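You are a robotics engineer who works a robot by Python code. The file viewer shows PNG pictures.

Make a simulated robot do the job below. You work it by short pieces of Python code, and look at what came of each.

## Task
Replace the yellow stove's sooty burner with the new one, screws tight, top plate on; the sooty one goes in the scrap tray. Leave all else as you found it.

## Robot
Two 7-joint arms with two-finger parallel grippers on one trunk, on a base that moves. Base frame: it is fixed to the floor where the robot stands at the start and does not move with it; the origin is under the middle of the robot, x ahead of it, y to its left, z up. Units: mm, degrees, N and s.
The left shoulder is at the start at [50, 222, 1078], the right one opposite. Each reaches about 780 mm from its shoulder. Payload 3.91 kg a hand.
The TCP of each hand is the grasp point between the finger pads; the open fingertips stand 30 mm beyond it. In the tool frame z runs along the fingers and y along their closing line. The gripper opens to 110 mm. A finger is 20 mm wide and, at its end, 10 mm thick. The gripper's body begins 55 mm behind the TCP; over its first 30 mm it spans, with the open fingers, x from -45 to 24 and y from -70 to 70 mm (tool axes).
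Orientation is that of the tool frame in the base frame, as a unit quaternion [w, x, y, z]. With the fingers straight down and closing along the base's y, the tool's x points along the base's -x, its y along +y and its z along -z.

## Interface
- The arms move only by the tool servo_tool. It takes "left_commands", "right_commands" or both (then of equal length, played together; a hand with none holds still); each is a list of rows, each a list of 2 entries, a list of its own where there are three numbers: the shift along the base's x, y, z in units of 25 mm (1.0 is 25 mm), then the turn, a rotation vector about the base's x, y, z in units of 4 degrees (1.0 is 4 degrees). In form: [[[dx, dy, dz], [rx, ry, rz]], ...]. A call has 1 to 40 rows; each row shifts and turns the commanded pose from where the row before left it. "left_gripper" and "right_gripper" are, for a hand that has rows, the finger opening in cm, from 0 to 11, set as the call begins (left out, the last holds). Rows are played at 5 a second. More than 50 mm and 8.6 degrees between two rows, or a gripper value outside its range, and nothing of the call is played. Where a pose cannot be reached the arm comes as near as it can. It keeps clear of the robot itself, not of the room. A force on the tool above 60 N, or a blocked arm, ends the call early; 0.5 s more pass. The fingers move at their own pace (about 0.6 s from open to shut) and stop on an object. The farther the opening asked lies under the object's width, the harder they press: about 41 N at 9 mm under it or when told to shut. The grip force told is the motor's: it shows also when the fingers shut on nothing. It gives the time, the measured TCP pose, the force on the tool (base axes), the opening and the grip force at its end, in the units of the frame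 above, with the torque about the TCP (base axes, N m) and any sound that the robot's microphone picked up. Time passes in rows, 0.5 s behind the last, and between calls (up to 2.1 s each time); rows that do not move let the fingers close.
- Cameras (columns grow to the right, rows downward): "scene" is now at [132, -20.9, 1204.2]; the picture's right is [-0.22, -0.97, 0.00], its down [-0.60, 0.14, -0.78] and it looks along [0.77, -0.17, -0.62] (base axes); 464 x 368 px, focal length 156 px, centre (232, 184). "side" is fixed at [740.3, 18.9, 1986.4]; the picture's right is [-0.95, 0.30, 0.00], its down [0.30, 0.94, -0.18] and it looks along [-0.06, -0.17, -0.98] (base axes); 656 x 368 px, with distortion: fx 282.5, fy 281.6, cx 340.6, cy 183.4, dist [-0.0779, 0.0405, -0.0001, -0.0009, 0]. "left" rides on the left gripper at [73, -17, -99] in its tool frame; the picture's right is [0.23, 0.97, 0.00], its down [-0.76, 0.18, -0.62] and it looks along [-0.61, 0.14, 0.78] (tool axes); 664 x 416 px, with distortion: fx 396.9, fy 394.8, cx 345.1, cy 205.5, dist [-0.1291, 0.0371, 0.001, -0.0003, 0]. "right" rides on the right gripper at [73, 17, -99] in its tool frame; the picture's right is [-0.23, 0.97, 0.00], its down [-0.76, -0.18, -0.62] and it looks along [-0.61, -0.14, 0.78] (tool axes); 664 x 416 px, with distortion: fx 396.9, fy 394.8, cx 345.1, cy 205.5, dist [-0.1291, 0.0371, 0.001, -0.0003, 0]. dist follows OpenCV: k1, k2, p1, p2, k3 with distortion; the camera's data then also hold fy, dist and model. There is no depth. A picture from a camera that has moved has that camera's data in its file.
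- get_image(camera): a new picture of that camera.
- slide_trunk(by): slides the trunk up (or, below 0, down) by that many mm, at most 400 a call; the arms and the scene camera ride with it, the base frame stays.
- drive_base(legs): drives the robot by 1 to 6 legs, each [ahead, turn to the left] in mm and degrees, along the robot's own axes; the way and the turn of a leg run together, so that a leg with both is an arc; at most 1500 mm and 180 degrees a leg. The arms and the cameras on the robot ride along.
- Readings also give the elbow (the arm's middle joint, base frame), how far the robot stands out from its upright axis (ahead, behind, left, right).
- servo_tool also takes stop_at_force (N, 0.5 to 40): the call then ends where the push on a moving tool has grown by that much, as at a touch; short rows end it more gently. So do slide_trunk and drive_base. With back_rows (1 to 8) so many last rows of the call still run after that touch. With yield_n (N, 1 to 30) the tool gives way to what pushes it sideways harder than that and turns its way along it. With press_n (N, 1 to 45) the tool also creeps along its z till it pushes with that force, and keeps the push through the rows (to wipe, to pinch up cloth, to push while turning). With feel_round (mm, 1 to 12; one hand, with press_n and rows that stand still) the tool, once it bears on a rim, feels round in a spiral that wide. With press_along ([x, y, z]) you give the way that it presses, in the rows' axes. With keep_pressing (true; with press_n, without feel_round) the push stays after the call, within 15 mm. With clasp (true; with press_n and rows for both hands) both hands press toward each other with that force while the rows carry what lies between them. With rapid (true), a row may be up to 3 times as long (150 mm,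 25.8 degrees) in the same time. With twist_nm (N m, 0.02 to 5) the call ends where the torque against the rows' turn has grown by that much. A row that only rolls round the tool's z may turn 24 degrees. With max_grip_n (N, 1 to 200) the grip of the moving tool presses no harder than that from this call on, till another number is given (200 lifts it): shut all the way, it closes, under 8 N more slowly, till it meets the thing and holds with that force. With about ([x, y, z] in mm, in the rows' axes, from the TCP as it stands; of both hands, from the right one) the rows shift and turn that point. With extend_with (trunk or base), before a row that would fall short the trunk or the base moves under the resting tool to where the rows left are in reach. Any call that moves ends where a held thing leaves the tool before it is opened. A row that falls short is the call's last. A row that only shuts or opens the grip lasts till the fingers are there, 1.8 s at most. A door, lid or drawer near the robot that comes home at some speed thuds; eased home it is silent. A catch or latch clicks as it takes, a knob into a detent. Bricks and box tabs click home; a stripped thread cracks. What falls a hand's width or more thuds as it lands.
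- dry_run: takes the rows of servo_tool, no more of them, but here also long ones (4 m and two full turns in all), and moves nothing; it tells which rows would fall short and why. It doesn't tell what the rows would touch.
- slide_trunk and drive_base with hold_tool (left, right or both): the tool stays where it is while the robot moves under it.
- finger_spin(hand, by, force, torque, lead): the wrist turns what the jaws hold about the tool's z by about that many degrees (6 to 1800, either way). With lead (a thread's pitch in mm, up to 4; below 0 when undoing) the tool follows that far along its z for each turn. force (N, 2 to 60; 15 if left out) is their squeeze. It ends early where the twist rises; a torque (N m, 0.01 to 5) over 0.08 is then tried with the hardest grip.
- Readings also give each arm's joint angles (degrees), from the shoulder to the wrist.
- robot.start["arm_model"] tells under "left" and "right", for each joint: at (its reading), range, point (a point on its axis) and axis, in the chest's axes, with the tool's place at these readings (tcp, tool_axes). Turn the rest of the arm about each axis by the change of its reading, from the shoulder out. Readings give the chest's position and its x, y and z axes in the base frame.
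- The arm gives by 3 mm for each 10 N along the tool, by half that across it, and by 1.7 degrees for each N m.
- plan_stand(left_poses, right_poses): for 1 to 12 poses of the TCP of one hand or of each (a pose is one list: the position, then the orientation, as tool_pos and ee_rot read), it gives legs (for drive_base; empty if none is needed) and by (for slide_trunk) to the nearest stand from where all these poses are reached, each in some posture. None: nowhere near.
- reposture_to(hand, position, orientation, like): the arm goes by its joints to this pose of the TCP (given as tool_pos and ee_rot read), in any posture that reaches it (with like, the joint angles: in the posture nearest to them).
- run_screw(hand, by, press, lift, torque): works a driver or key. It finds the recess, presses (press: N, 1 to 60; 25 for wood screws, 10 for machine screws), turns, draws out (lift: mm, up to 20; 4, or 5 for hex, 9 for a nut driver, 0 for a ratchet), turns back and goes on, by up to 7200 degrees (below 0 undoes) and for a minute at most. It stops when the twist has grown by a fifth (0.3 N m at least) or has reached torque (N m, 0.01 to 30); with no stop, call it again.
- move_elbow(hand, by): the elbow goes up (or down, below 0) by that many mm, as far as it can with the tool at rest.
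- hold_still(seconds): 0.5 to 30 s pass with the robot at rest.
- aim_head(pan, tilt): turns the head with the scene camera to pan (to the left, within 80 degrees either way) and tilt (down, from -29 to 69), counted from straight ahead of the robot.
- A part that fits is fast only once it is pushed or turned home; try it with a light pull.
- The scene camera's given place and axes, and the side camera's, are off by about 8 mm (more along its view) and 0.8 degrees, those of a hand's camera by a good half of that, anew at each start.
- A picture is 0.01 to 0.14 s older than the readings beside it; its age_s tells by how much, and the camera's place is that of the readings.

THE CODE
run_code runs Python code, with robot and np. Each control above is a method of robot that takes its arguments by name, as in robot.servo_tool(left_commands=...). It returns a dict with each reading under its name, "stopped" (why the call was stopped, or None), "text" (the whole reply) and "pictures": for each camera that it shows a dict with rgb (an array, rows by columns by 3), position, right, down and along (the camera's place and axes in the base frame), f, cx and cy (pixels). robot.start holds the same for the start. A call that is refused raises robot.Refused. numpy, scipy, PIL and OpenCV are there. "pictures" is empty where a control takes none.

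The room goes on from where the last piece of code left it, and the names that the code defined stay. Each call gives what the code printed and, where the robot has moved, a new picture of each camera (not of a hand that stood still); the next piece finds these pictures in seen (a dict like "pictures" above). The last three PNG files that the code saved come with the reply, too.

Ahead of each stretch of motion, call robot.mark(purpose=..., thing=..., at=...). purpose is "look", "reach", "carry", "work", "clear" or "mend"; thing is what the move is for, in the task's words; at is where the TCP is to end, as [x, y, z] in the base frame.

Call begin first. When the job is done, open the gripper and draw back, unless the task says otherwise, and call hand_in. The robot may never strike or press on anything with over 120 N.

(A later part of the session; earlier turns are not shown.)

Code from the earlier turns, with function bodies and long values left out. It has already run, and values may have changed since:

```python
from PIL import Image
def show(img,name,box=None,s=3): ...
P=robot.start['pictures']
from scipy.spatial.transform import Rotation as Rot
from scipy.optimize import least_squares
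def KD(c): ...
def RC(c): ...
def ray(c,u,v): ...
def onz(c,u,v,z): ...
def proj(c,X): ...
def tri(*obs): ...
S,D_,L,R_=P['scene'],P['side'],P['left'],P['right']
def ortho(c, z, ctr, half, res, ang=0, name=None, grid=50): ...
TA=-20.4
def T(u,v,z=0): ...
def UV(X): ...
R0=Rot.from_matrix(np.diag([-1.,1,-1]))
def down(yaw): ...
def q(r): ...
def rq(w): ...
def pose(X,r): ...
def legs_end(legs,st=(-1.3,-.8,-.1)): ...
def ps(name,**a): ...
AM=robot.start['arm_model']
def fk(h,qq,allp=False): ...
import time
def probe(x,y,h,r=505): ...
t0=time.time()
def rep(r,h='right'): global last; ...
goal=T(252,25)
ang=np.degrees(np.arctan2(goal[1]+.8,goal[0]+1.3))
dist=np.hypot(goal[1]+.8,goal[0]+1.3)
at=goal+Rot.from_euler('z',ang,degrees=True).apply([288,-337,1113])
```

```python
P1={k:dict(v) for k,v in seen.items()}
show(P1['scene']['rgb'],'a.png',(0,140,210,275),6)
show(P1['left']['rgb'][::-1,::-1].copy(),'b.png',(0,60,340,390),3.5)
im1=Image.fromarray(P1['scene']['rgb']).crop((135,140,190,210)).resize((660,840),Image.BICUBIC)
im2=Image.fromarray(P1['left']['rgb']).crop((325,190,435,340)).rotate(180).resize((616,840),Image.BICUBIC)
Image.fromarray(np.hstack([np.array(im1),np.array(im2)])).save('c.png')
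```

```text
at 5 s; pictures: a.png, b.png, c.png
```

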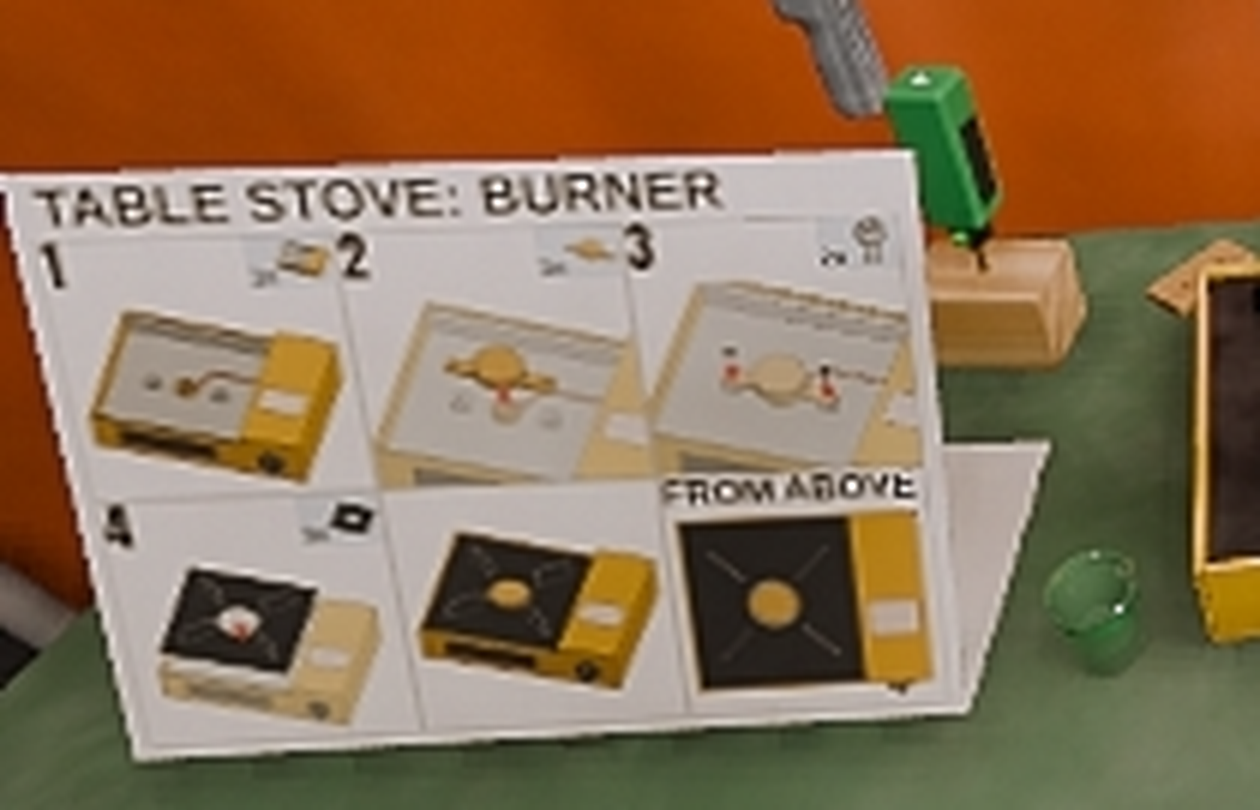

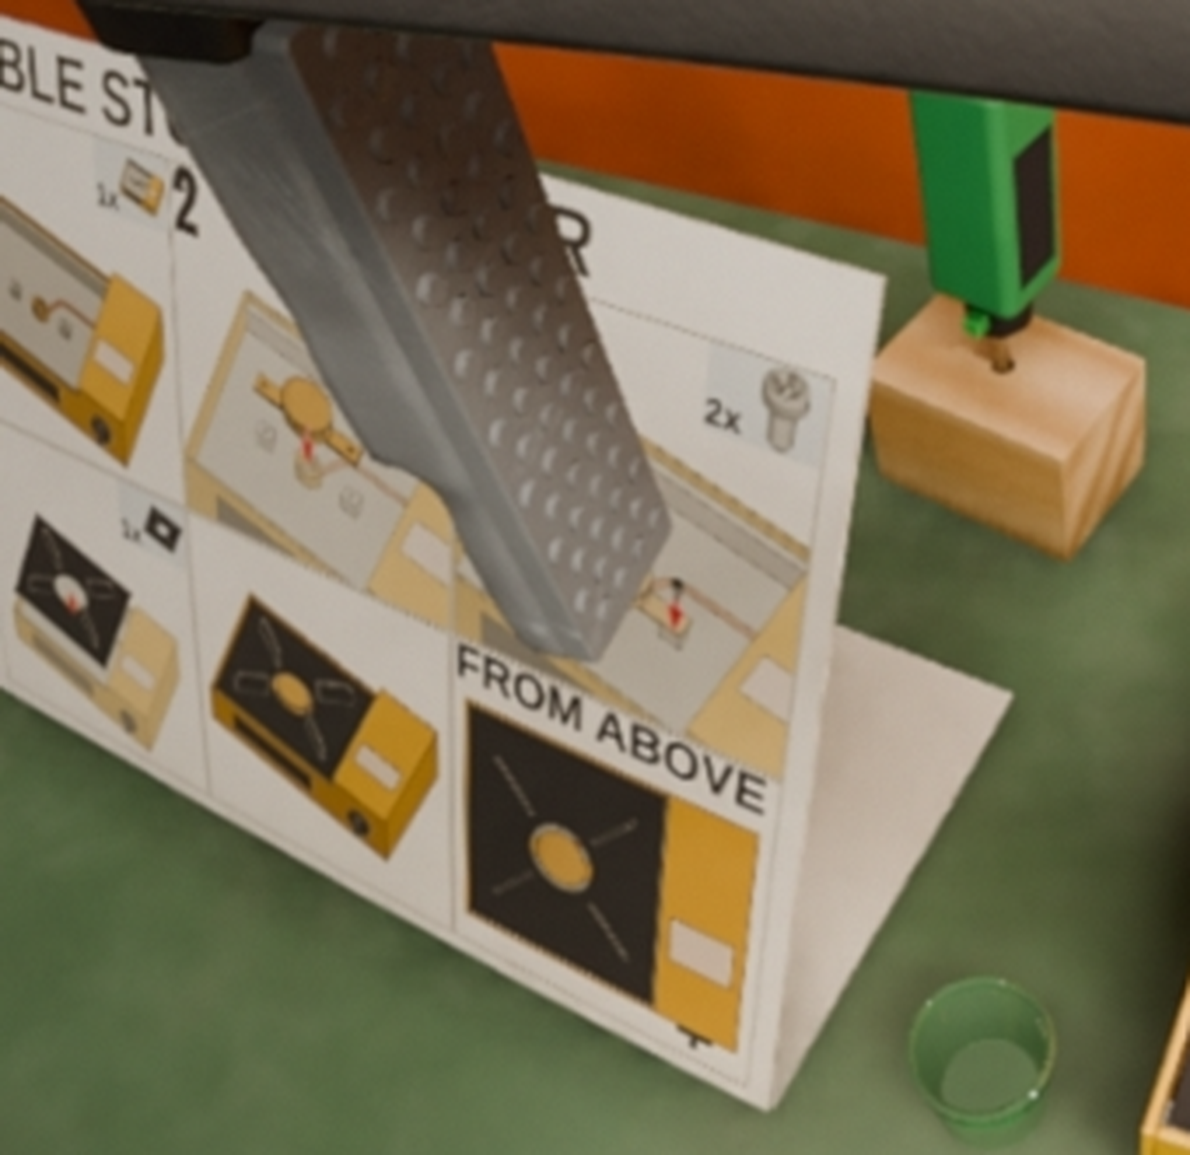

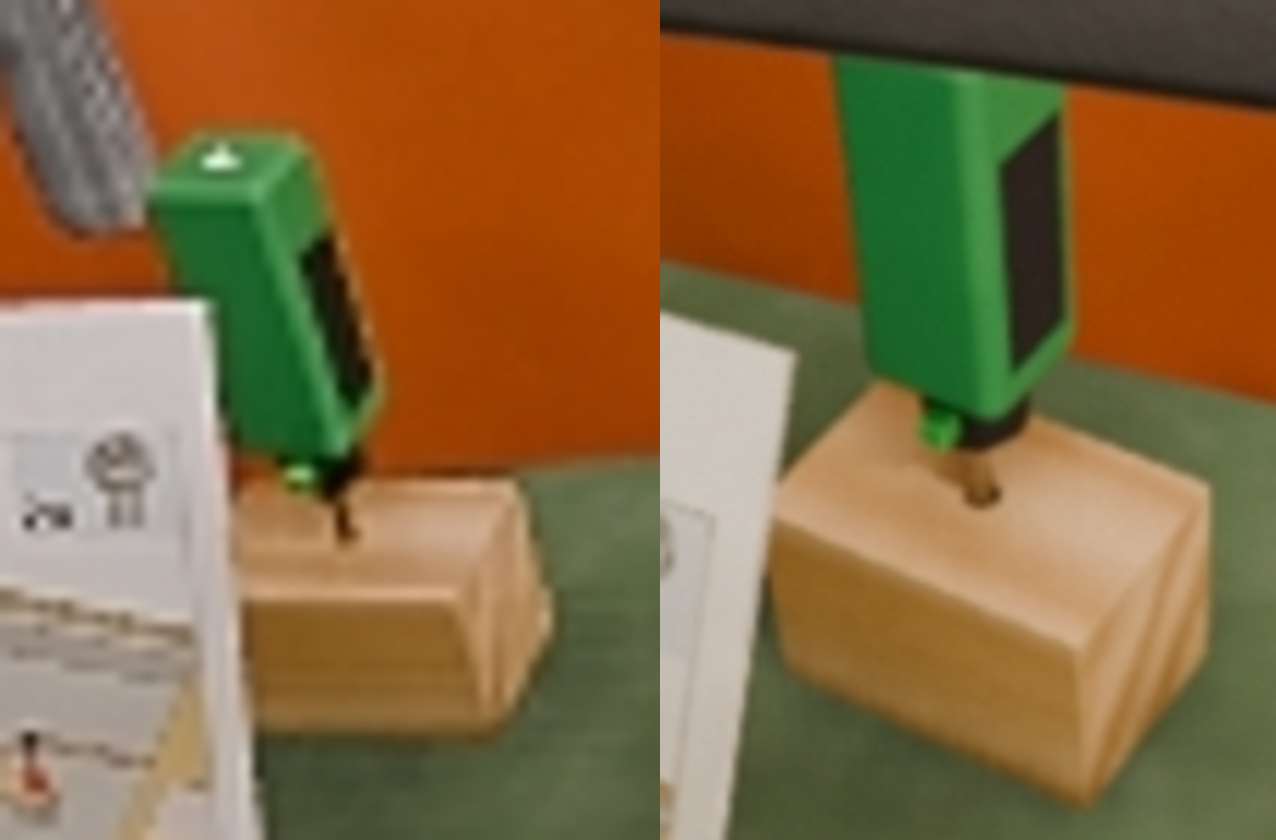

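```python
show(P1['left']['rgb'],'a.png',(0,0,440,300),3)
show(P1['right']['rgb'],'b.png',(220,40,540,320),4)
show(P1['scene']['rgb'],'c.png',(120,160,350,330),6)
```

```text
at 5 s; pictures: a.png, b.png, c.png
```

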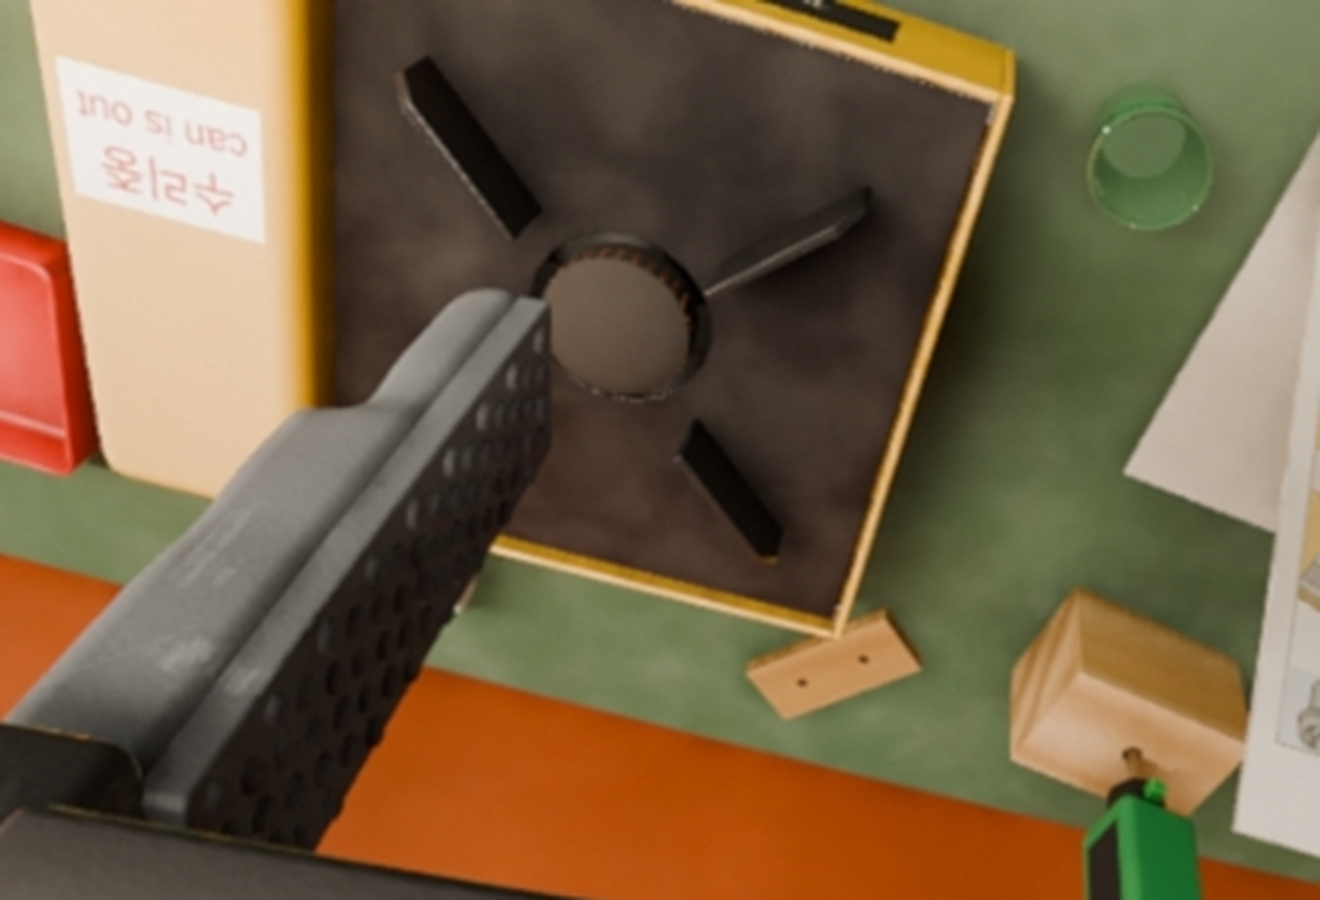

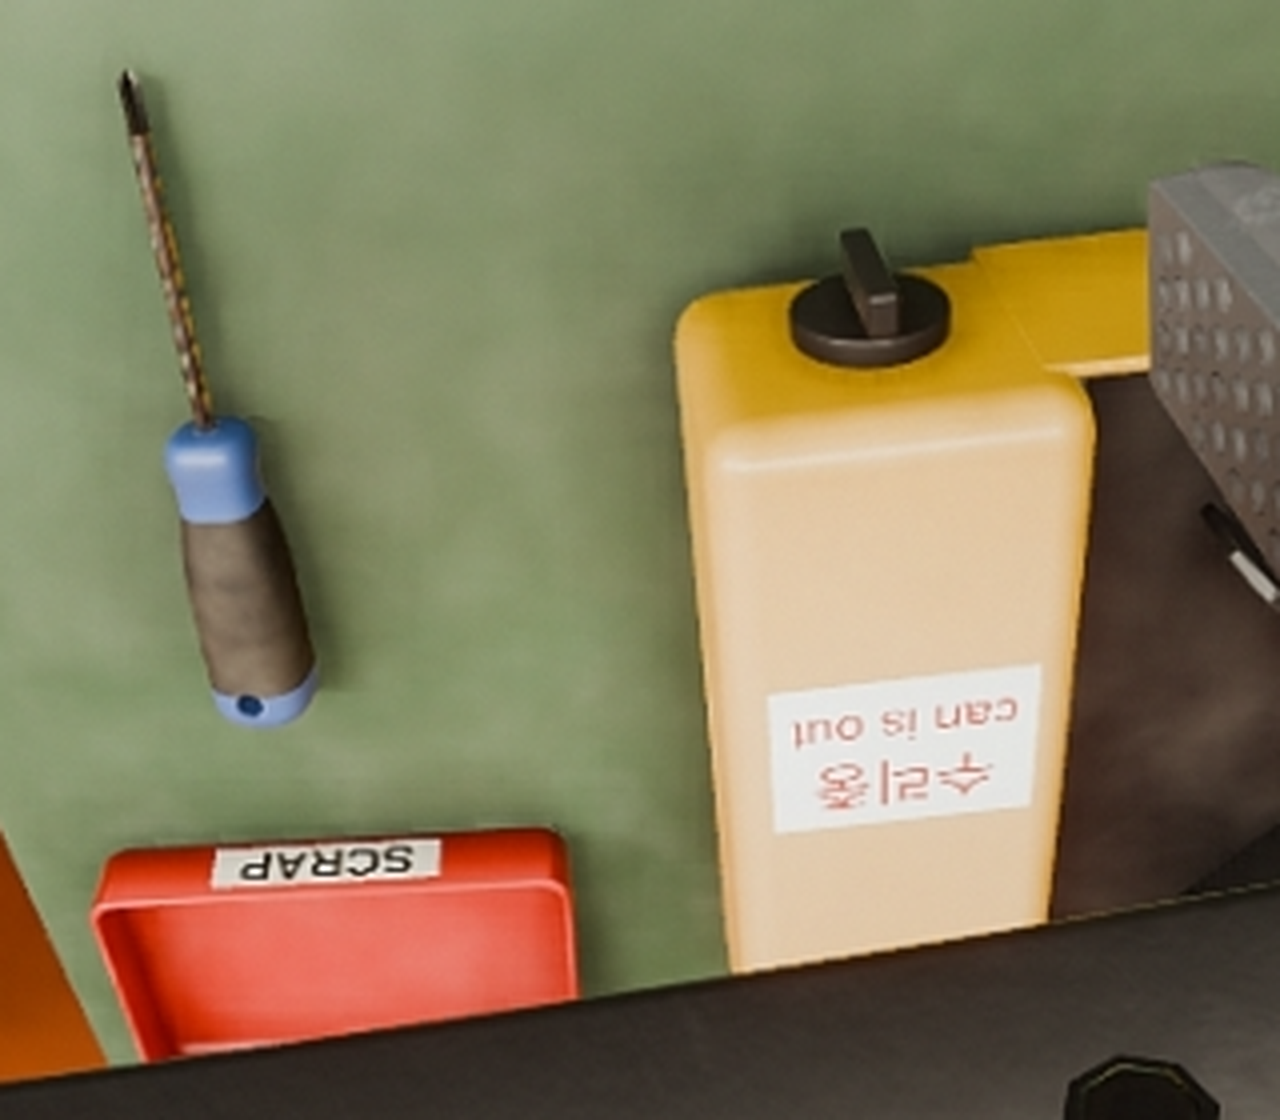

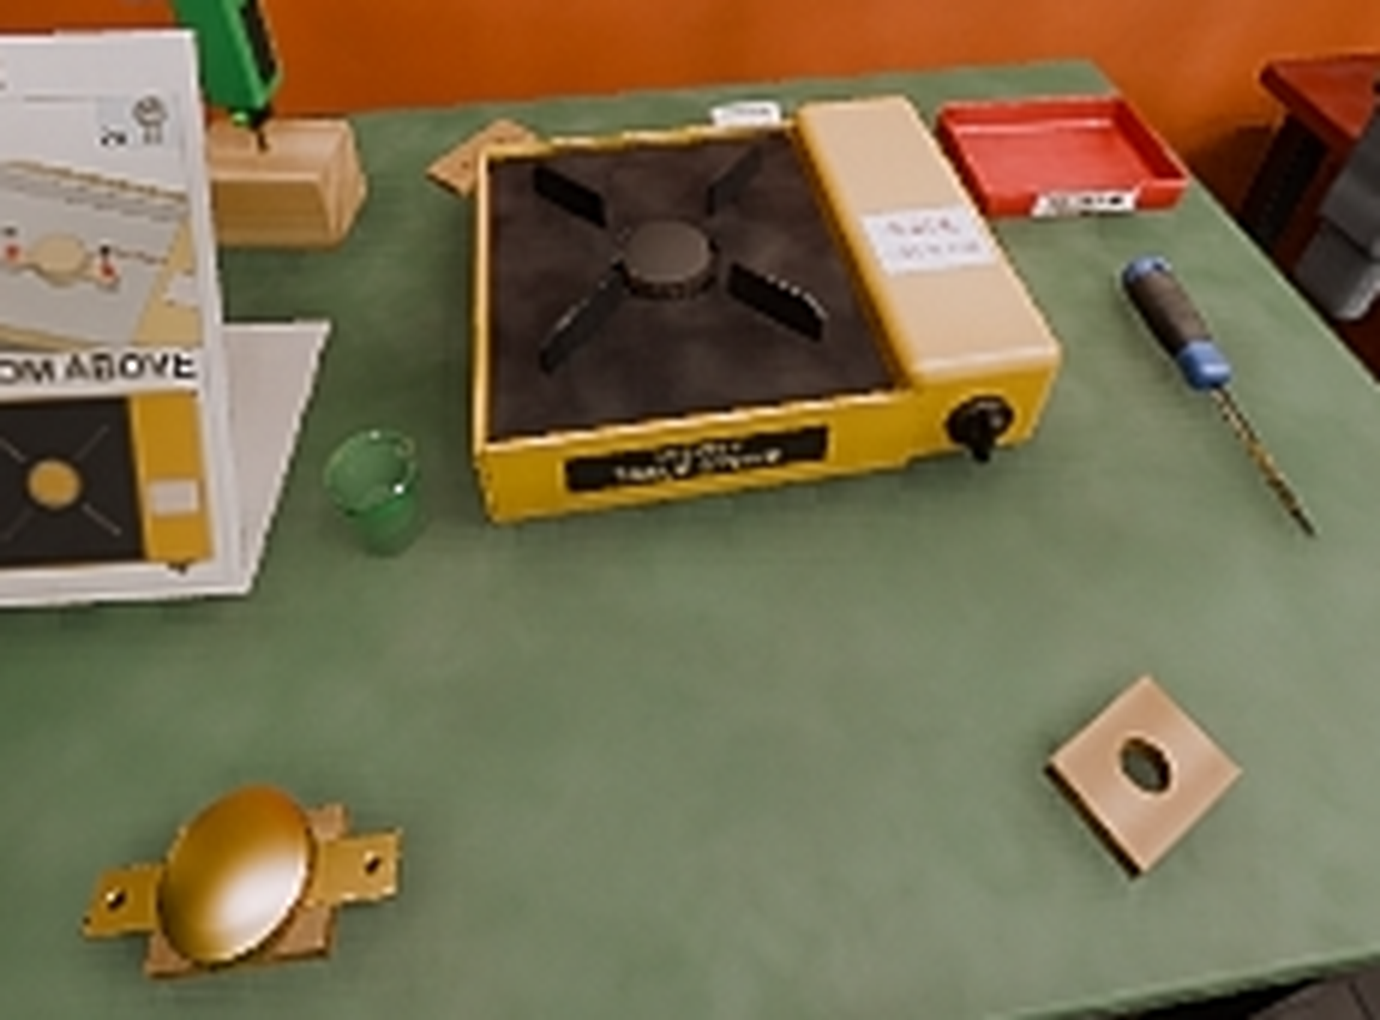

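```python
IM={};OBS=[];PRI={};CON=[]
def addim(n,cam,c,stand): IM[n]=dict(cam=cam,c=dict(c),stand=stand)
def ob(n,org,s,**pts):
    global OBS
    OBS=[o for o in OBS if not(o[0]==n and o[1] in pts)]
    for k,p in pts.items(): OBS.append((n,k,org[0]+p[0]/s,org[1]+p[1]/s,p[2] if len(p)>2 else .5))
CAL={k:np.zeros(6) for k in('left','right','scene','side')};IOFF={};SOFF={};PT={}
def corr(c,cal,io=None,so=None):
    Rc=RC(c);d=dict(c)
    pos=np.array(c['position'],float)+Rc.T@cal[:3];rv=cal[3:].copy()
    if io is not None: pos=pos+io[:3];rv=rv+io[3:]
    Rn=Rot.from_rotvec(np.radians(rv)).as_matrix()@Rc
    if so is not None:
        Z=Rot.from_euler('z',so[2],degrees=True).as_matrix();c0=T(255,25)
        pos=Z@(pos-c0)+c0+[so[0],so[1],0];Rn=Rn@Z.T
    d['position']=pos;d['right'],d['down'],d['along']=Rn;return d
def C(n): m=IM[n];return corr(m['c'],CAL[m['cam']],IOFF.get(n),SOFF.get(m['stand']))
def BA(ref,verbose=True,ssig=(1.5,1.5,.2)):
    names=sorted({o[1] for o in OBS});names=[k for k in names if sum(o[1]==k for o in OBS)>1]
    O=[o for o in OBS if o[1] in names];ims=sorted({o[0] for o in O});cams=list(CAL)
    st=sorted({IM[n]['stand'] for n in ims}-{ref,None})
    x0=np.concatenate([CAL[k] for k in cams]+[IOFF.get(n,np.zeros(6)) for n in ims]+[np.zeros(3) for s in st]+[PT[k] if k in PT else tri(*[(C(o[0]),o[2],o[3]) for o in O if o[1]==k])[0] for k in names])
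    by={n:[o for o in O if o[0]==n] for n in ims}
    def un(x):
        i=0;a={};b={};s={};p={}
        for k in cams:a[k]=x[i:i+6];i+=6
        for k in ims:b[k]=x[i:i+6];i+=6
        for k in st:s[k]=x[i:i+3];i+=3
        for k in names:p[k]=x[i:i+3];i+=3
        return a,b,s,p
    def f(x,det=False):
        a,b,s,p=un(x);r=[];dd=[]
        for n in ims:
            c=corr(IM[n]['c'],a[IM[n]['cam']],b[n],s.get(IM[n]['stand']))
            e=np.atleast_2d(proj(c,[p[o[1]] for o in by[n]]))-np.array([o[2:4] for o in by[n]])
            r.append((e/np.array([o[4] for o in by[n]])[:,None]).ravel());dd+=[(n,o[1],ee) for o,ee in zip(by[n],e)]
        if det:return dd
        for k in cams:r.append(a[k]/(np.array([3,3,4,.35,.35,.35]) if k in('left','right') else np.array([6,6,10,.7,.7,.7])))
        for k in ims:r.append(b[k]/np.array([.3,.3,.3,.07,.07,.07]))
        for k in st:r.append(s[k]/np.array(ssig))
        for g in CON:r.append(np.atleast_1d(g(p,a)))
        return np.concatenate(r)
    o=least_squares(f,x0,loss='soft_l1',f_scale=2)
    a,b,s,p=un(o.x);CAL.update(a);IOFF.update(b);SOFF.clear();SOFF.update(s);PT.update(p)
    sd=un(np.sqrt(np.diag(np.linalg.inv(o.jac.T@o.jac))))
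    if verbose:
        with np.printoptions(precision=2):
            for k in cams:print(k,CAL[k],'+-',sd[0][k])
            print(SOFF)
        for k in names:
            if verbose is True or k in verbose:print(k,UV(PT[k]),'+-',sd[3][k])
        print('big',[(n,k,e.round(1).tolist()) for n,k,e in f(o.x,True) if np.linalg.norm(e)>1.2])
addim('S0','scene',P['scene'],0);addim('L0','left',P['left'],0);addim('R0','right',P['right'],0);addim('D','side',P['side'],None)
addim('S1','scene',P1['scene'],1);addim('L1','left',P1['left'],1);addim('R1','right',P1['right'],1)
ob('L1',(0,0),3,lNR=(56,56),lNL=(260,110),lFL=(266,244),lFR=(76,194),hA=(863,659),hB=(802,683),rNL=(1010,100,1),rFL=(840,634,1),sh=(1131,754),cb=(1124,473),ob=(617,326,1.5))
ob('L1',(0,0),1,cbr=(444.3,38.6),ctr=(411.1,276.9))
ob('R1',(220,40),4,lNR=(767,696),lNL=(1042,663),lFL=(1031,805),lFR=(777,834),tip=(126,70),hh=(250,705),tNR=(97,912,1.5),tNL=(568,882,1.5))
ob('S1',(120,160),6,lNR=(997,260),lNL=(886,273),lFL=(860,215),lFR=(962,204),tip=(1314,535),bh=(1146,767),nR=(373,863),nL=(117,900),rNL=(477,447,1),rFL=(481,150,1),sh=(263,147),cb=(331,322),cbr=(249,592),ctr=(194,31),tNR=(1186,180,1),tNL=(985,197,1),tFL=(944,104,1),tFR=(1122,97,1),ob=(667,250,1))
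ob('S1',(135,140),12,dtop=(220,158))
ob('D',(220,50),4,hA=(181,573),hB=(158,546),lNR=(428,247),lNL=(425,310),lFL=(377,309),lFR=(380,246),tip=(572,173,1),rNL=(493,556,1),rFL=(232,546,1),tNR=(336,82,1),tNL=(322,219,1),tFL=(212,213,1),tFR=(231,76,1),bh=(654,301),nR=(639,614),nL=(634,714),cbr=(504,690),ctr=(328,650),dtop=(140,699),ob=(369,434,1),TNR=(717,91,1),TNL=(699,1243,1))
ob('S0',(100,90),5,bh=(1093,591),nR=(581,538),nL=(436,523),cbr=(520,435),ctr=(540,66),cb=(576,333),rNL=(668,357,1),rFL=(686,241,1))
ob('S0',(0,0),1,TNR=(426,239,1),TNL=(42,203,1))
ob('L0',(0,0),1,nR=(246,128,1),nL=(328,174,1),cbr=(262,230,1),TNL=(624,280,2))
ob('R0',(0,0),1,bh=(322,188.5,1),TNR=(0,72,3))
BA(1)
```

```text
left [ 3.98 -1.47 -0.53  0.11 -0.19  0.21] +- [2.75 2.48 2.92 0.27 0.28 0.22]
right [-1.61  1.85  1.16  0.1   0.16 -0.07] +- [2.56 2.52 3.09 0.29 0.31 0.27]
scene [ 1.33 -0.46  4.3  -0.14 -0.89 -0.56] +- [3.11 3.18 3.03 0.28 0.29 0.23]
side [-1.44 -2.96 -0.87 -0.28 -0.15 -0.06] +- [5.06 4.68 5.75 0.27 0.28 0.27]
{0: array([ 0.11, -0.05, -0.1 ])}
TNL [450.8 743.4 803.6] +- [5.6 7.5 6.4]
TNR [ 445.4 -493.7  806. ] +- [3.4 7.3 7.6]
bh [ 520.1 -220.2  821.7] +- [3.  2.9 4.2]
cb [857.  196.  807.2] +- [5.2 3.8 6.1]
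cbr [666.5 211.2 808.3] +- [3.6 3.6 4.2]
ctr [ 816.8  198.9 1069.9] +- [3.7 3.2 3.4]
dtop [ 976.9  246.2 1031.4] +- [4.8 3.8 4.5]
hA [1012.4  105.4  812.9] +- [5.4 3.9 6.2]
hB [1039.4   77.6  814.9] +- [5.6 3.9 6.2]
lFL [ 813.9 -162.3  904. ] +- [3.4 3.  4. ]
lFR [ 815.1 -231.9  904.7] +- [3.4 3.1 4. ]
lNL [ 764.  -163.8  903.5] +- [3.2 2.9 3.9]
lNR [ 765.9 -233.6  903.7] +- [3.2 2.9 3.9]
nL [531.9 231.3 823.9] +- [3.6 3.7 4.3]
nR [530.5 127.2 822.8] +- [3.4 3.3 4.2]
ob [815.3 -35.3 887.9] +- [4.8 4.3 8.1]
rFL [945.   84.7 877.5] +- [5.8 3.8 6.3]
rNL [687.5  80.5 883.5] +- [3.5 3.2 5.6]
sh [968.5 241.4 881.6] +- [11.9  4.  10.9]
tFL [1012.1 -300.6  836.3] +- [ 6.4  8.6 10.8]
tFR [1009.1 -470.9  831.8] +- [ 6.2 10.2 11.2]
tNL [ 891.  -293.8  841.9] +- [5.5 4.6 6.8]
tNR [ 886.8 -456.9  842.9] +- [5.3 6.6 7.6]
tip [ 615.2 -377.2  815.7] +- [3.1 3.9 6.7]
big [('R0', 'TNR', [-1.2, 1.0])]
at 5 s; pictures: none, as the robot has not moved
```

```python
show(P1['side']['rgb'],'a.png',(380,70,550,250),6)
st1=tuple(last['robot x, y, heading']);print(st1)
def ps(name,**a):
    r=robot.plan_stand(**a)
    print(name,list(a),r['legs'],r['by'],legs_end(r['legs'],st1) if r['legs'] is not None else None)
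pd=pose(T(977,246,1000),down(TA));pB=pose(T(1039,78,1000),down(TA));pA=pose(T(1012,105,1000),down(TA));pt=pose(T(935,-365,860),down(TA));pn=pose(T(531,179,850),down(TA+90));pst=pose(T(815,-35,900),down(TA+90))
for n,p in dict(d=[pd],A=[pA],B=[pB],dB=[pd,pB],t=[pt],all=[pd,pB,pn,pst]).items():
    ps(n,right_poses=p)
ps('B',left_poses=[pB])
# reach limit of the controller: dry run to the side
b=np.array(st1);Rz=Rot.from_euler('z',b[2],degrees=True)
for rr in (540,555,565,575,583):
    X=Rz.apply([50+rr*np.sin(np.radians(25)),-222-rr*np.cos(np.radians(25)),1000])+[b[0],b[1],0]
    d=(X-np.array(last['right_tool_pos']))/25/10
    print(rr,robot.dry_run(right_commands=[[d.tolist(),[0,0,-60/4/10]]]*10)['text'])
```

```text
(246.6, -63.4, -14.4)
d ['right_poses'] [[0.0, -90.0], [-150.0, 0.0], [0.0, 150.0]] 0.0 (array([237.6, 175.7]), 66.0)
A ['right_poses'] [[0.0, -90.0], [-75.0, 0.0], [0.0, 150.0]] 0.0 (array([245.4, 101.1]), 66.0)
B ['right_poses'] None None None
dB ['right_poses'] None None None
t ['right_poses'] [[0.0, -63.4], [167.7, 0.0], [0.0, 93.4]] -300.0 (array([ 343.6, -114.7]), 36.0)
all ['right_poses'] None None None
B ['left_poses'] [[0.0, -29.4], [1376.8, 0.0], [0.0, 59.4]] 0.0 (array([1516.8, -520.3]), 36.0)
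540 every row is in reach
555 every row is in reach
565 every row is in reach
575 every row is in reach
583 right hand would fall short: row 10 (row 10: joint 7 at its end (1 is at the shoulder); short by 7.0 mm and 1.0 degrees; another posture of the arm reaches the last pose; with extend_with the robot looks for a place from which the rows are in reach)
at 5 s; pictures: scene, side, a.png
```

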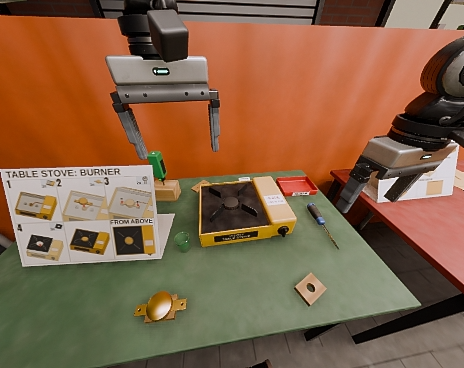

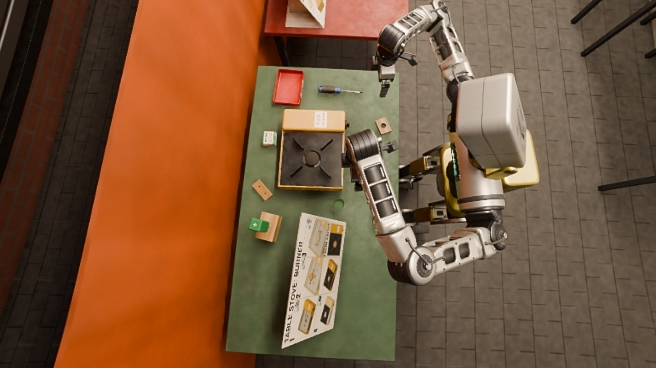

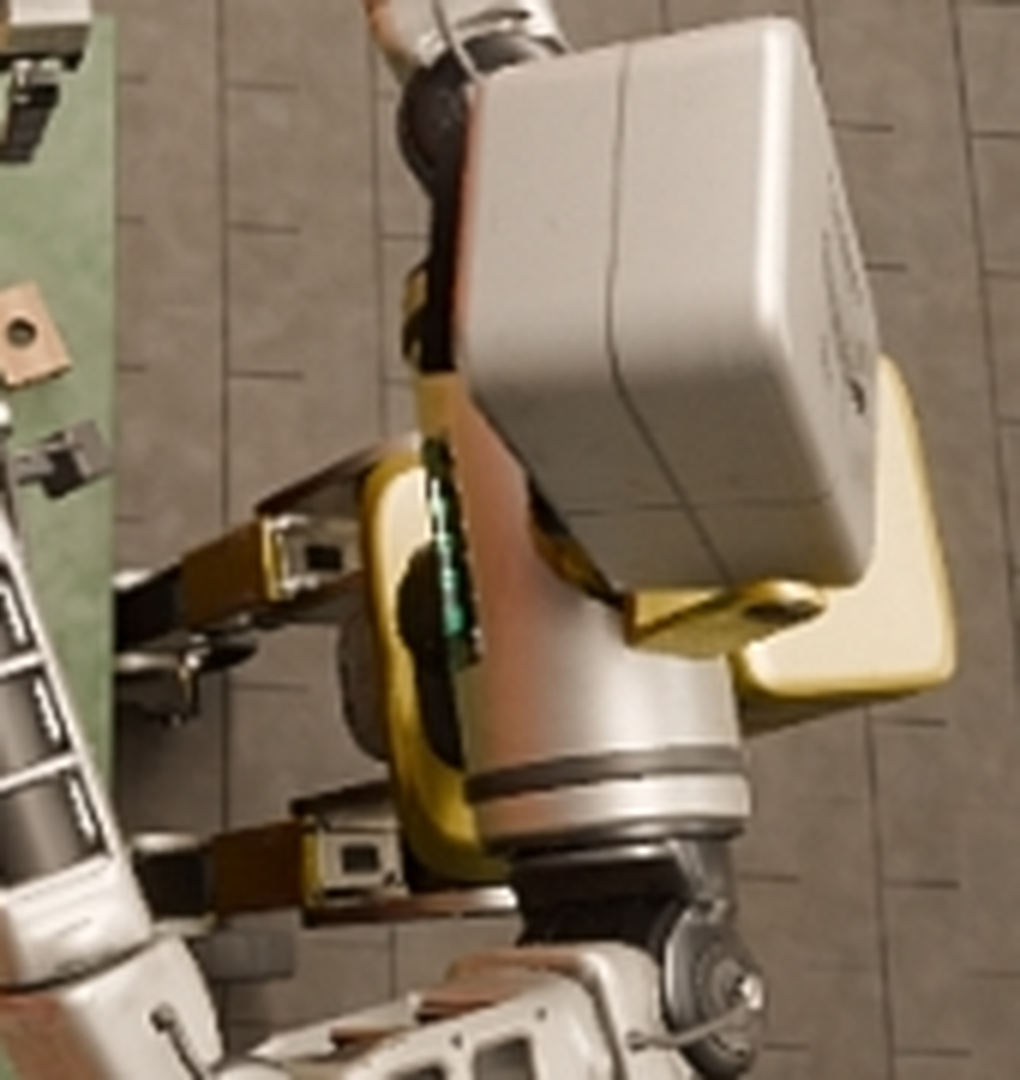

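```python
def inrobot(c,b,dz):
    Z=Rot.from_euler('z',-b[2],degrees=True).as_matrix();d=dict(c)
    d['position']=Z@(c['position']-np.array([b[0],b[1],0]))+[0,0,dz]
    for k in('right','down','along'):d[k]=Z@c[k]
    return d
c0=inrobot(C('D'),(-1.3,-.8,-.1),111);c1=inrobot(C('D'),st1,0)
for n,a,b_ in (('pelvis R',(408,562),(383,468)),('pelvis L',(492,788),(428,868)),('belly',(407,697),(340,690)),('thigh L outer',(548,812),(515,910)),('thigh R outer',(430,537),(412,437)),('boxR',(352,613),(322,556)),('light',(505,665),(445,560))):
    print(n,tri((c0,390+a[0]/4,10+a[1]/4),(c1,380+b_[0]/6,70+b_[1]/6)))
def ik(h,X,r,base,cz,q0,wq=.02):
    Z=Rot.from_euler('z',base[2]+TA,degrees=True);o=T(base[0],base[1],cz)
    Xc=Z.inv().apply(np.array(X)-o);Ac=(Z.inv()*r).as_matrix();rg=np.array(AM[h]['range']);q0=np.clip(q0,rg[:,0]+1.1,rg[:,1]-1.1)
    def f(qq):
        x,A=fk(h,qq);return np.r_[x-Xc,3*np.degrees(Rot.from_matrix(A@Ac.T).as_rotvec()),wq*(qq-q0)]
    o_=least_squares(f,q0,bounds=(rg[:,0]+1,rg[:,1]-1))
    return o_.x,round(float(np.linalg.norm(o_.fun[:6])),1),UV(Z.apply(fk(h,o_.x,True)[2][3])+o)
base=(262,40,70);qq=np.array(last['right_joint angles'])
for n,p,y in (('plate',(770,-80,915),45),('plate down',(520,-80,850),45),('driver',(977,246,1000),-10),('hB',(1039,78,1000),-10),('screwL',(815,17,1040),-10),('screwR',(815,-87,1040),-10),('burner',(815,-35,890),90),('tray',(935,-365,860),90),('new',(531,179,855),90),('bar',(540,300,1100),80)):
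    qq,e,el=ik('right',T(*p),down(TA+y),base,1189,qq);print(n,qq,e,el)
```

```text
pelvis R (array([  46.1, -113.4,  999.1]), [14.6, 14.6])
pelvis L (array([ 44.5, 132.6, 980.8]), [14.9, 14.9])
belly (array([ 74.7,  16.9, 950.9]), [13.8, 13.8])
thigh L outer (array([  3.7, 166.7, 994.3]), [9.0, 9.0])
thigh R outer (array([  37.5, -124.2, 1032.9]), [17.4, 17.4])
boxR (array([ 38.6, -96. , 850. ]), [13.9, 13.9])
light (array([ 111.3,    7.7, 1190.7]), [2.0, 2.0])
plate [  57.5  139.3 -103.9  125.4  -90.1   47.5 -171. ] 4.1 [ 621.8 -231.6 1299.4]
plate down [  50.   124.5 -146.   143.  -163.    21.8 -108.3] 49.4 [ 679.  -199.8 1278.6]
driver [  95.3   70.1  -98.4   52.7  -86.5   88.3 -117.6] 0.0 [ 785.4   30.1 1197. ]
hB [  96.7   85.5  -97.7   45.7  -88.9   89.7 -139.8] 0.0 [ 780.   -49.4 1191.3]
screwL [  97.   126.5  -84.6  119.5  -88.2  101.6 -107. ] 0.0 [ 669.2 -225.1 1171.3]
screwR [  97.   142.3  -82.3  116.1  -89.7  103.1 -126.6] 0.0 [ 597.6 -265.3 1164.5]
burner [ -24.5  131.9  -68.1  115.2 -148.4  -14.7 -126.2] 0.1 [ 736.3    9.5 1354.2]
tray [ -58.6   69.6  -67.3    8.  -141.2  -71.  -132.7] 9.2 [ 710.1 -175.5 1119.4]
new [ -65.   146.    17.4  143.  -130.6   39.1  -85.8] 8.9 [ 719.9  176.3 1277.4]
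bar [ -41.2  135.    56.   124.   -60.3   76.3 -124.9] 0.0 [ 727.6   88.6 1348.7]
at 5 s; pictures: none, as the robot has not moved
```

```python
from scipy.spatial.transform import Slerp
from scipy.ndimage import gaussian_filter1d
def cur(h): return np.array(last[h+'_tool_pos'],float),rq(last[h+'_ee_rot'])
def dn(y): return down(TA+y)
def path(h,wps,v=35,w=7,n=None,rnd=12):
    X0,r0=cur(h);Xs=[X0];Rs=[r0]
    for X,r in wps:Xs.append(np.array(X,float));Rs.append(Rs[-1] if r is None else r)
    seg=[max(np.linalg.norm(Xs[i+1]-Xs[i])/v,np.degrees((Rs[i+1]*Rs[i].inv()).magnitude())/w,1e-3) for i in range(len(wps))]
    s=np.r_[0,np.cumsum(seg)];N=n or max(2,int(np.ceil(s[-1]+(2 if s[-1]>2 else 1))))
    vel=np.minimum(1,np.minimum(np.arange(1,N+1),np.arange(N,0,-1))/3);ss=np.r_[0,np.cumsum(vel)]/vel.sum()*s[-1];ss=np.clip(ss,0,s[-1])
    fs=np.linspace(0,s[-1],801);XX=np.stack([np.interp(fs,s,np.array(Xs)[:,i]) for i in range(3)],1)
    if len(wps)>1 and rnd:
        ext=np.vstack([2*XX[0]-XX[:0:-1],XX,2*XX[-1]-XX[-2::-1]]);XX=gaussian_filter1d(ext,min(rnd/v/(fs[1]),190),axis=0)[800:1601]
    PX=np.stack([np.interp(ss,fs,XX[:,i]) for i in range(3)],1);PR=Slerp(s,Rot.concatenate(Rs))(ss)
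    return [[((PX[i+1]-PX[i])/25).tolist(),(np.degrees((PR[i+1]*PR[i].inv()).as_rotvec())/4).tolist()] for i in range(N)]
def go(h,wps,grip=None,v=35,w=7,n=None,rnd=12,dry=True,hold=0,**kw):
    rows=path(h,wps,v,w,n,rnd)+[[[0,0,0],[0,0,0]]]*hold;a={h+'_commands':rows}
    if dry:
        t=robot.dry_run(**a)['text']
        if 'every row' not in t: raise RuntimeError(t)
    if grip is not None:a[h+'_gripper']=grip
    r=robot.servo_tool(**a,**kw);rep(r,h);return r
def go2(lw,rw,lg=None,rg=None,v=35,w=7,**kw):
    n=max(len(path('left',lw,v,w)),len(path('right',rw,v,w)))
    a=dict(left_commands=path('left',lw,v,w,n),right_commands=path('right',rw,v,w,n))
    t=robot.dry_run(**a)['text']
    if 'every row' not in t: raise RuntimeError(t)
    if lg is not None:a['left_gripper']=lg
    if rg is not None:a['right_gripper']=rg
    r=robot.servo_tool(**a,**kw);rep(r,'left');rep(r,'right');return r
def mark(p,th,X): robot.mark(purpose=p,thing=th,at=[round(float(a),1) for a in X])
STAND=1
def snap(n,cam):
    r=robot.get_image(camera=cam);addim(n,cam,r['pictures'][cam],STAND if cam!='side' else None)
    if cam in('left','right'):IM[n]['tcp']=cur(cam)
    return IM[n]['c']['rgb']
mark('reach',"the top plate",T(770,10,910))
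go2([(T(555,340,1200),dn(6))],[(T(765,15,1010),dn(-45))],rg=4)
show(snap('R2','right'),'a.png',None,2);show(snap('L2','left')[::-1,::-1].copy(),'b.png',None,2)
```

```text
t 8.0 stop: None | uvz [ 555.6  338.8 1198.3] F [0.2, 0.4, -0.8] M [0.05, 0.01, 0.02] w 110.0 g 0.1
  yaw,tv,tu [ 6.1 -0.2 -0.2] J [124.0, 65.1, -88.5, 114.5, -62.0, 112.4, -124.7] elbow [ 369.4  524.4 1268.4] base [253.8  26.5] 6.0 chest z 1189.8
  > left joints allow a turn about the tool's z of: [40.0, -310.0]
  > right joints allow a turn about the tool's z of: [250.0, -100.0]
t 8.0 stop: None | uvz [ 765.7   12.7 1007.9] F [0.3, 1.0, -0.6] M [0.01, 0.01, 0.01] w 40.0 g 0.1
  yaw,tv,tu [-44.8   0.   -0.2] J [84.2, 18.5, -79.2, 76.9, -97.5, 97.7, -71.6] elbow [ 617.6 -232.3 1163.2] base [253.8  26.5] 6.0 chest z 1189.8
  > left joints allow a turn about the tool's z of: [40.0, -310.0]
  > right joints allow a turn about the tool's z of: [250.0, -100.0]
at 8 s; pictures: scene, right, left, side, a.png, b.png
```

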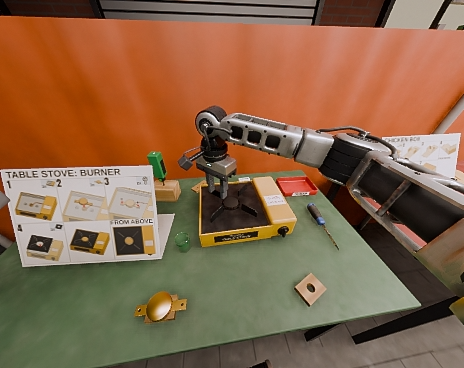

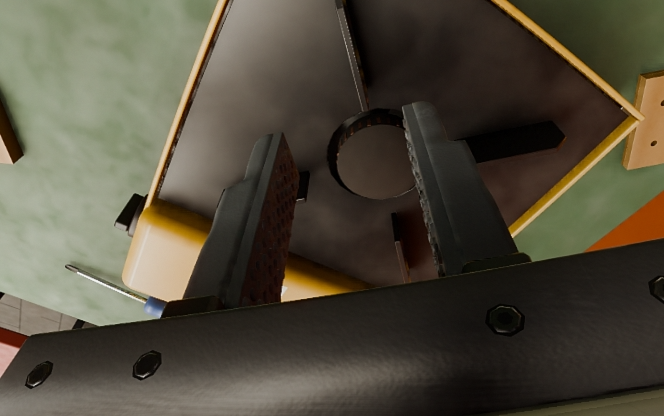

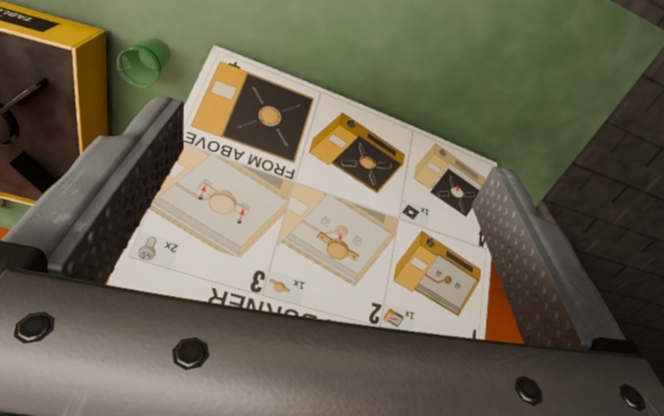

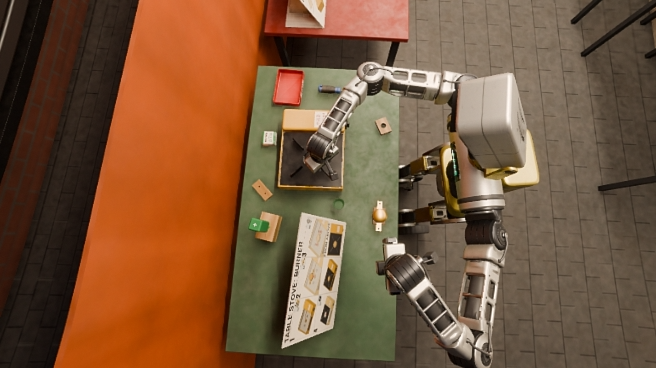

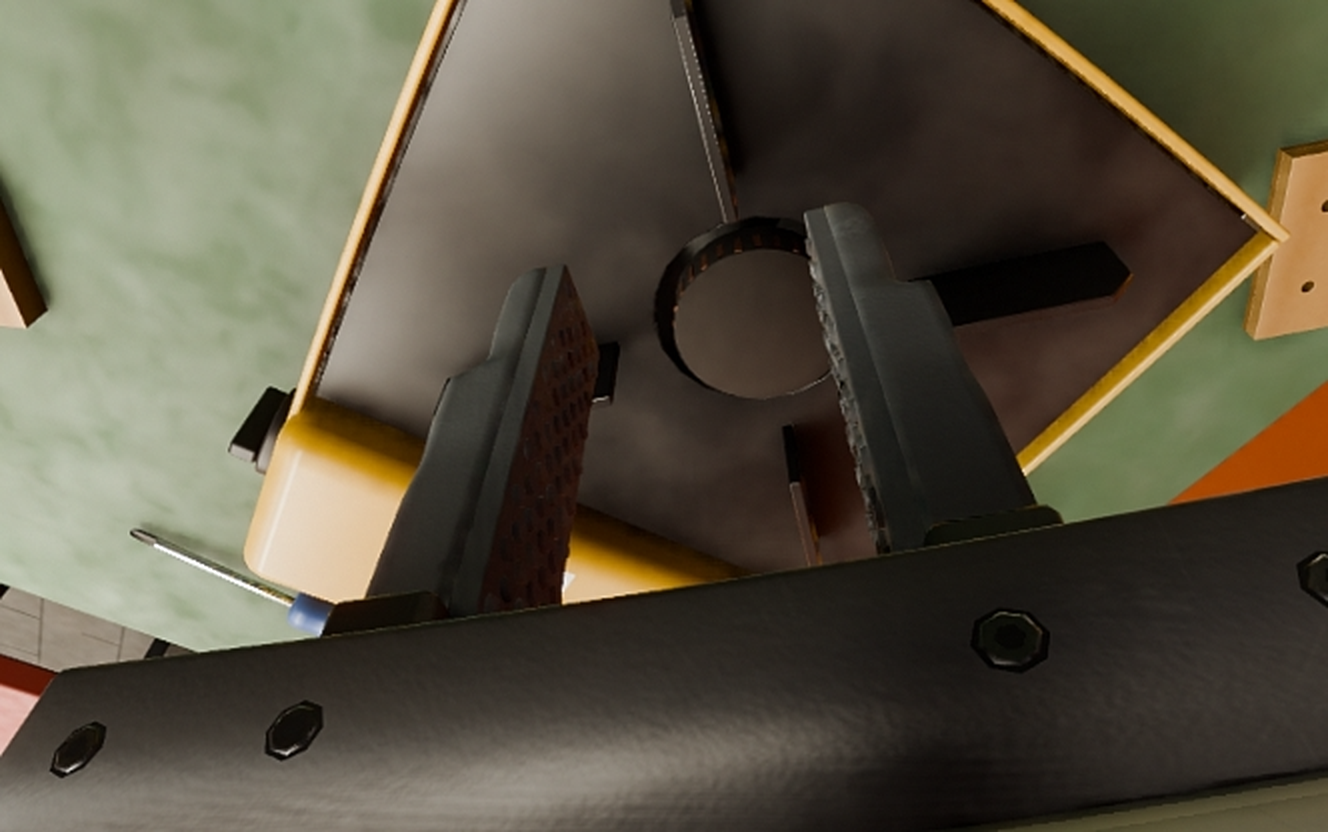

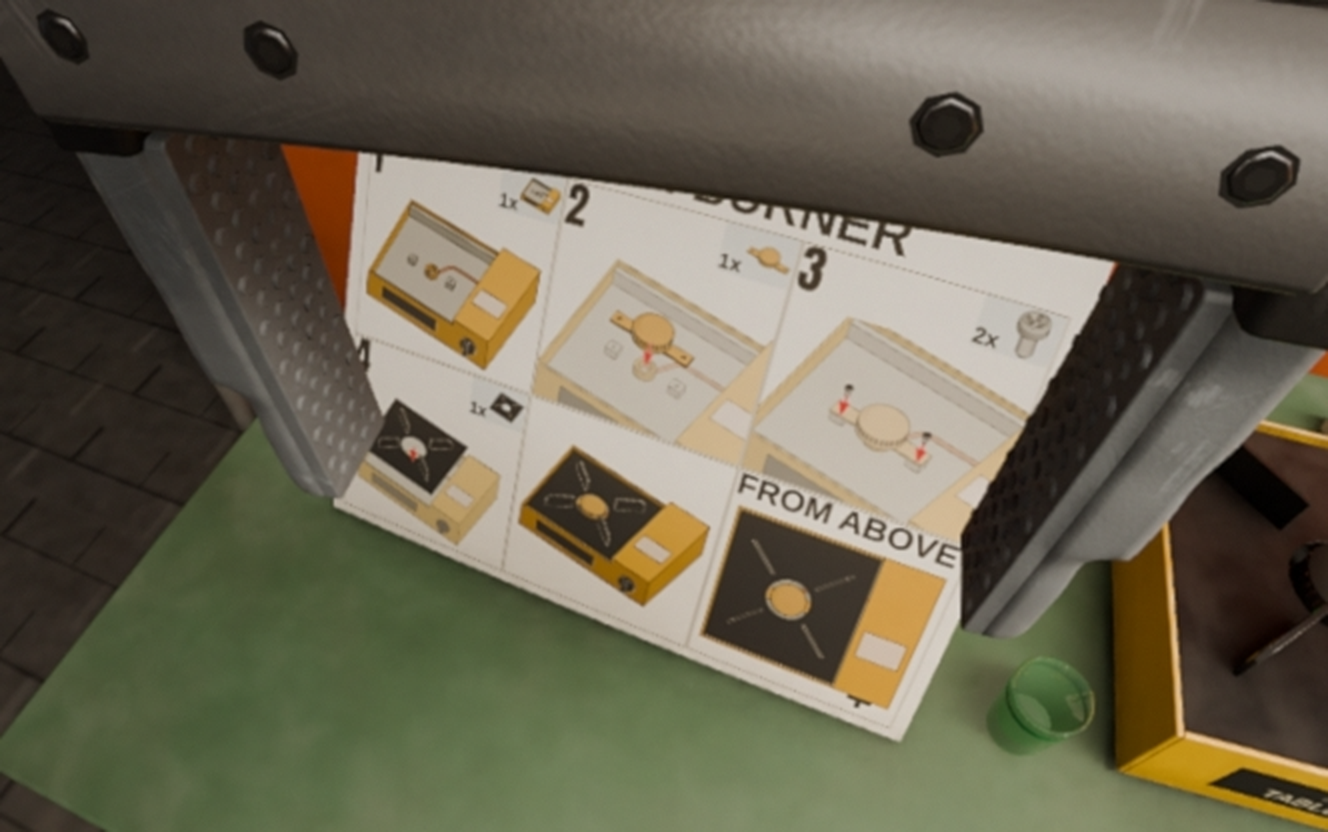

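```python
def gam(im,g=.55): return (255*(im/255.)**g).astype(np.uint8)
def sh(n,box,s,name='a.png',g=1): show(gam(IM[n]['c']['rgb'],g),name,box,s)
sh('R2',(280,0,664,290),3.5,'a.png',.55);sh('L1',(110,0,350,220),5,'b.png',.55);sh('L2',(0,0,230,220),5,'c.png',.55)
```

```text
at 8 s; pictures: a.png, b.png, c.png
```

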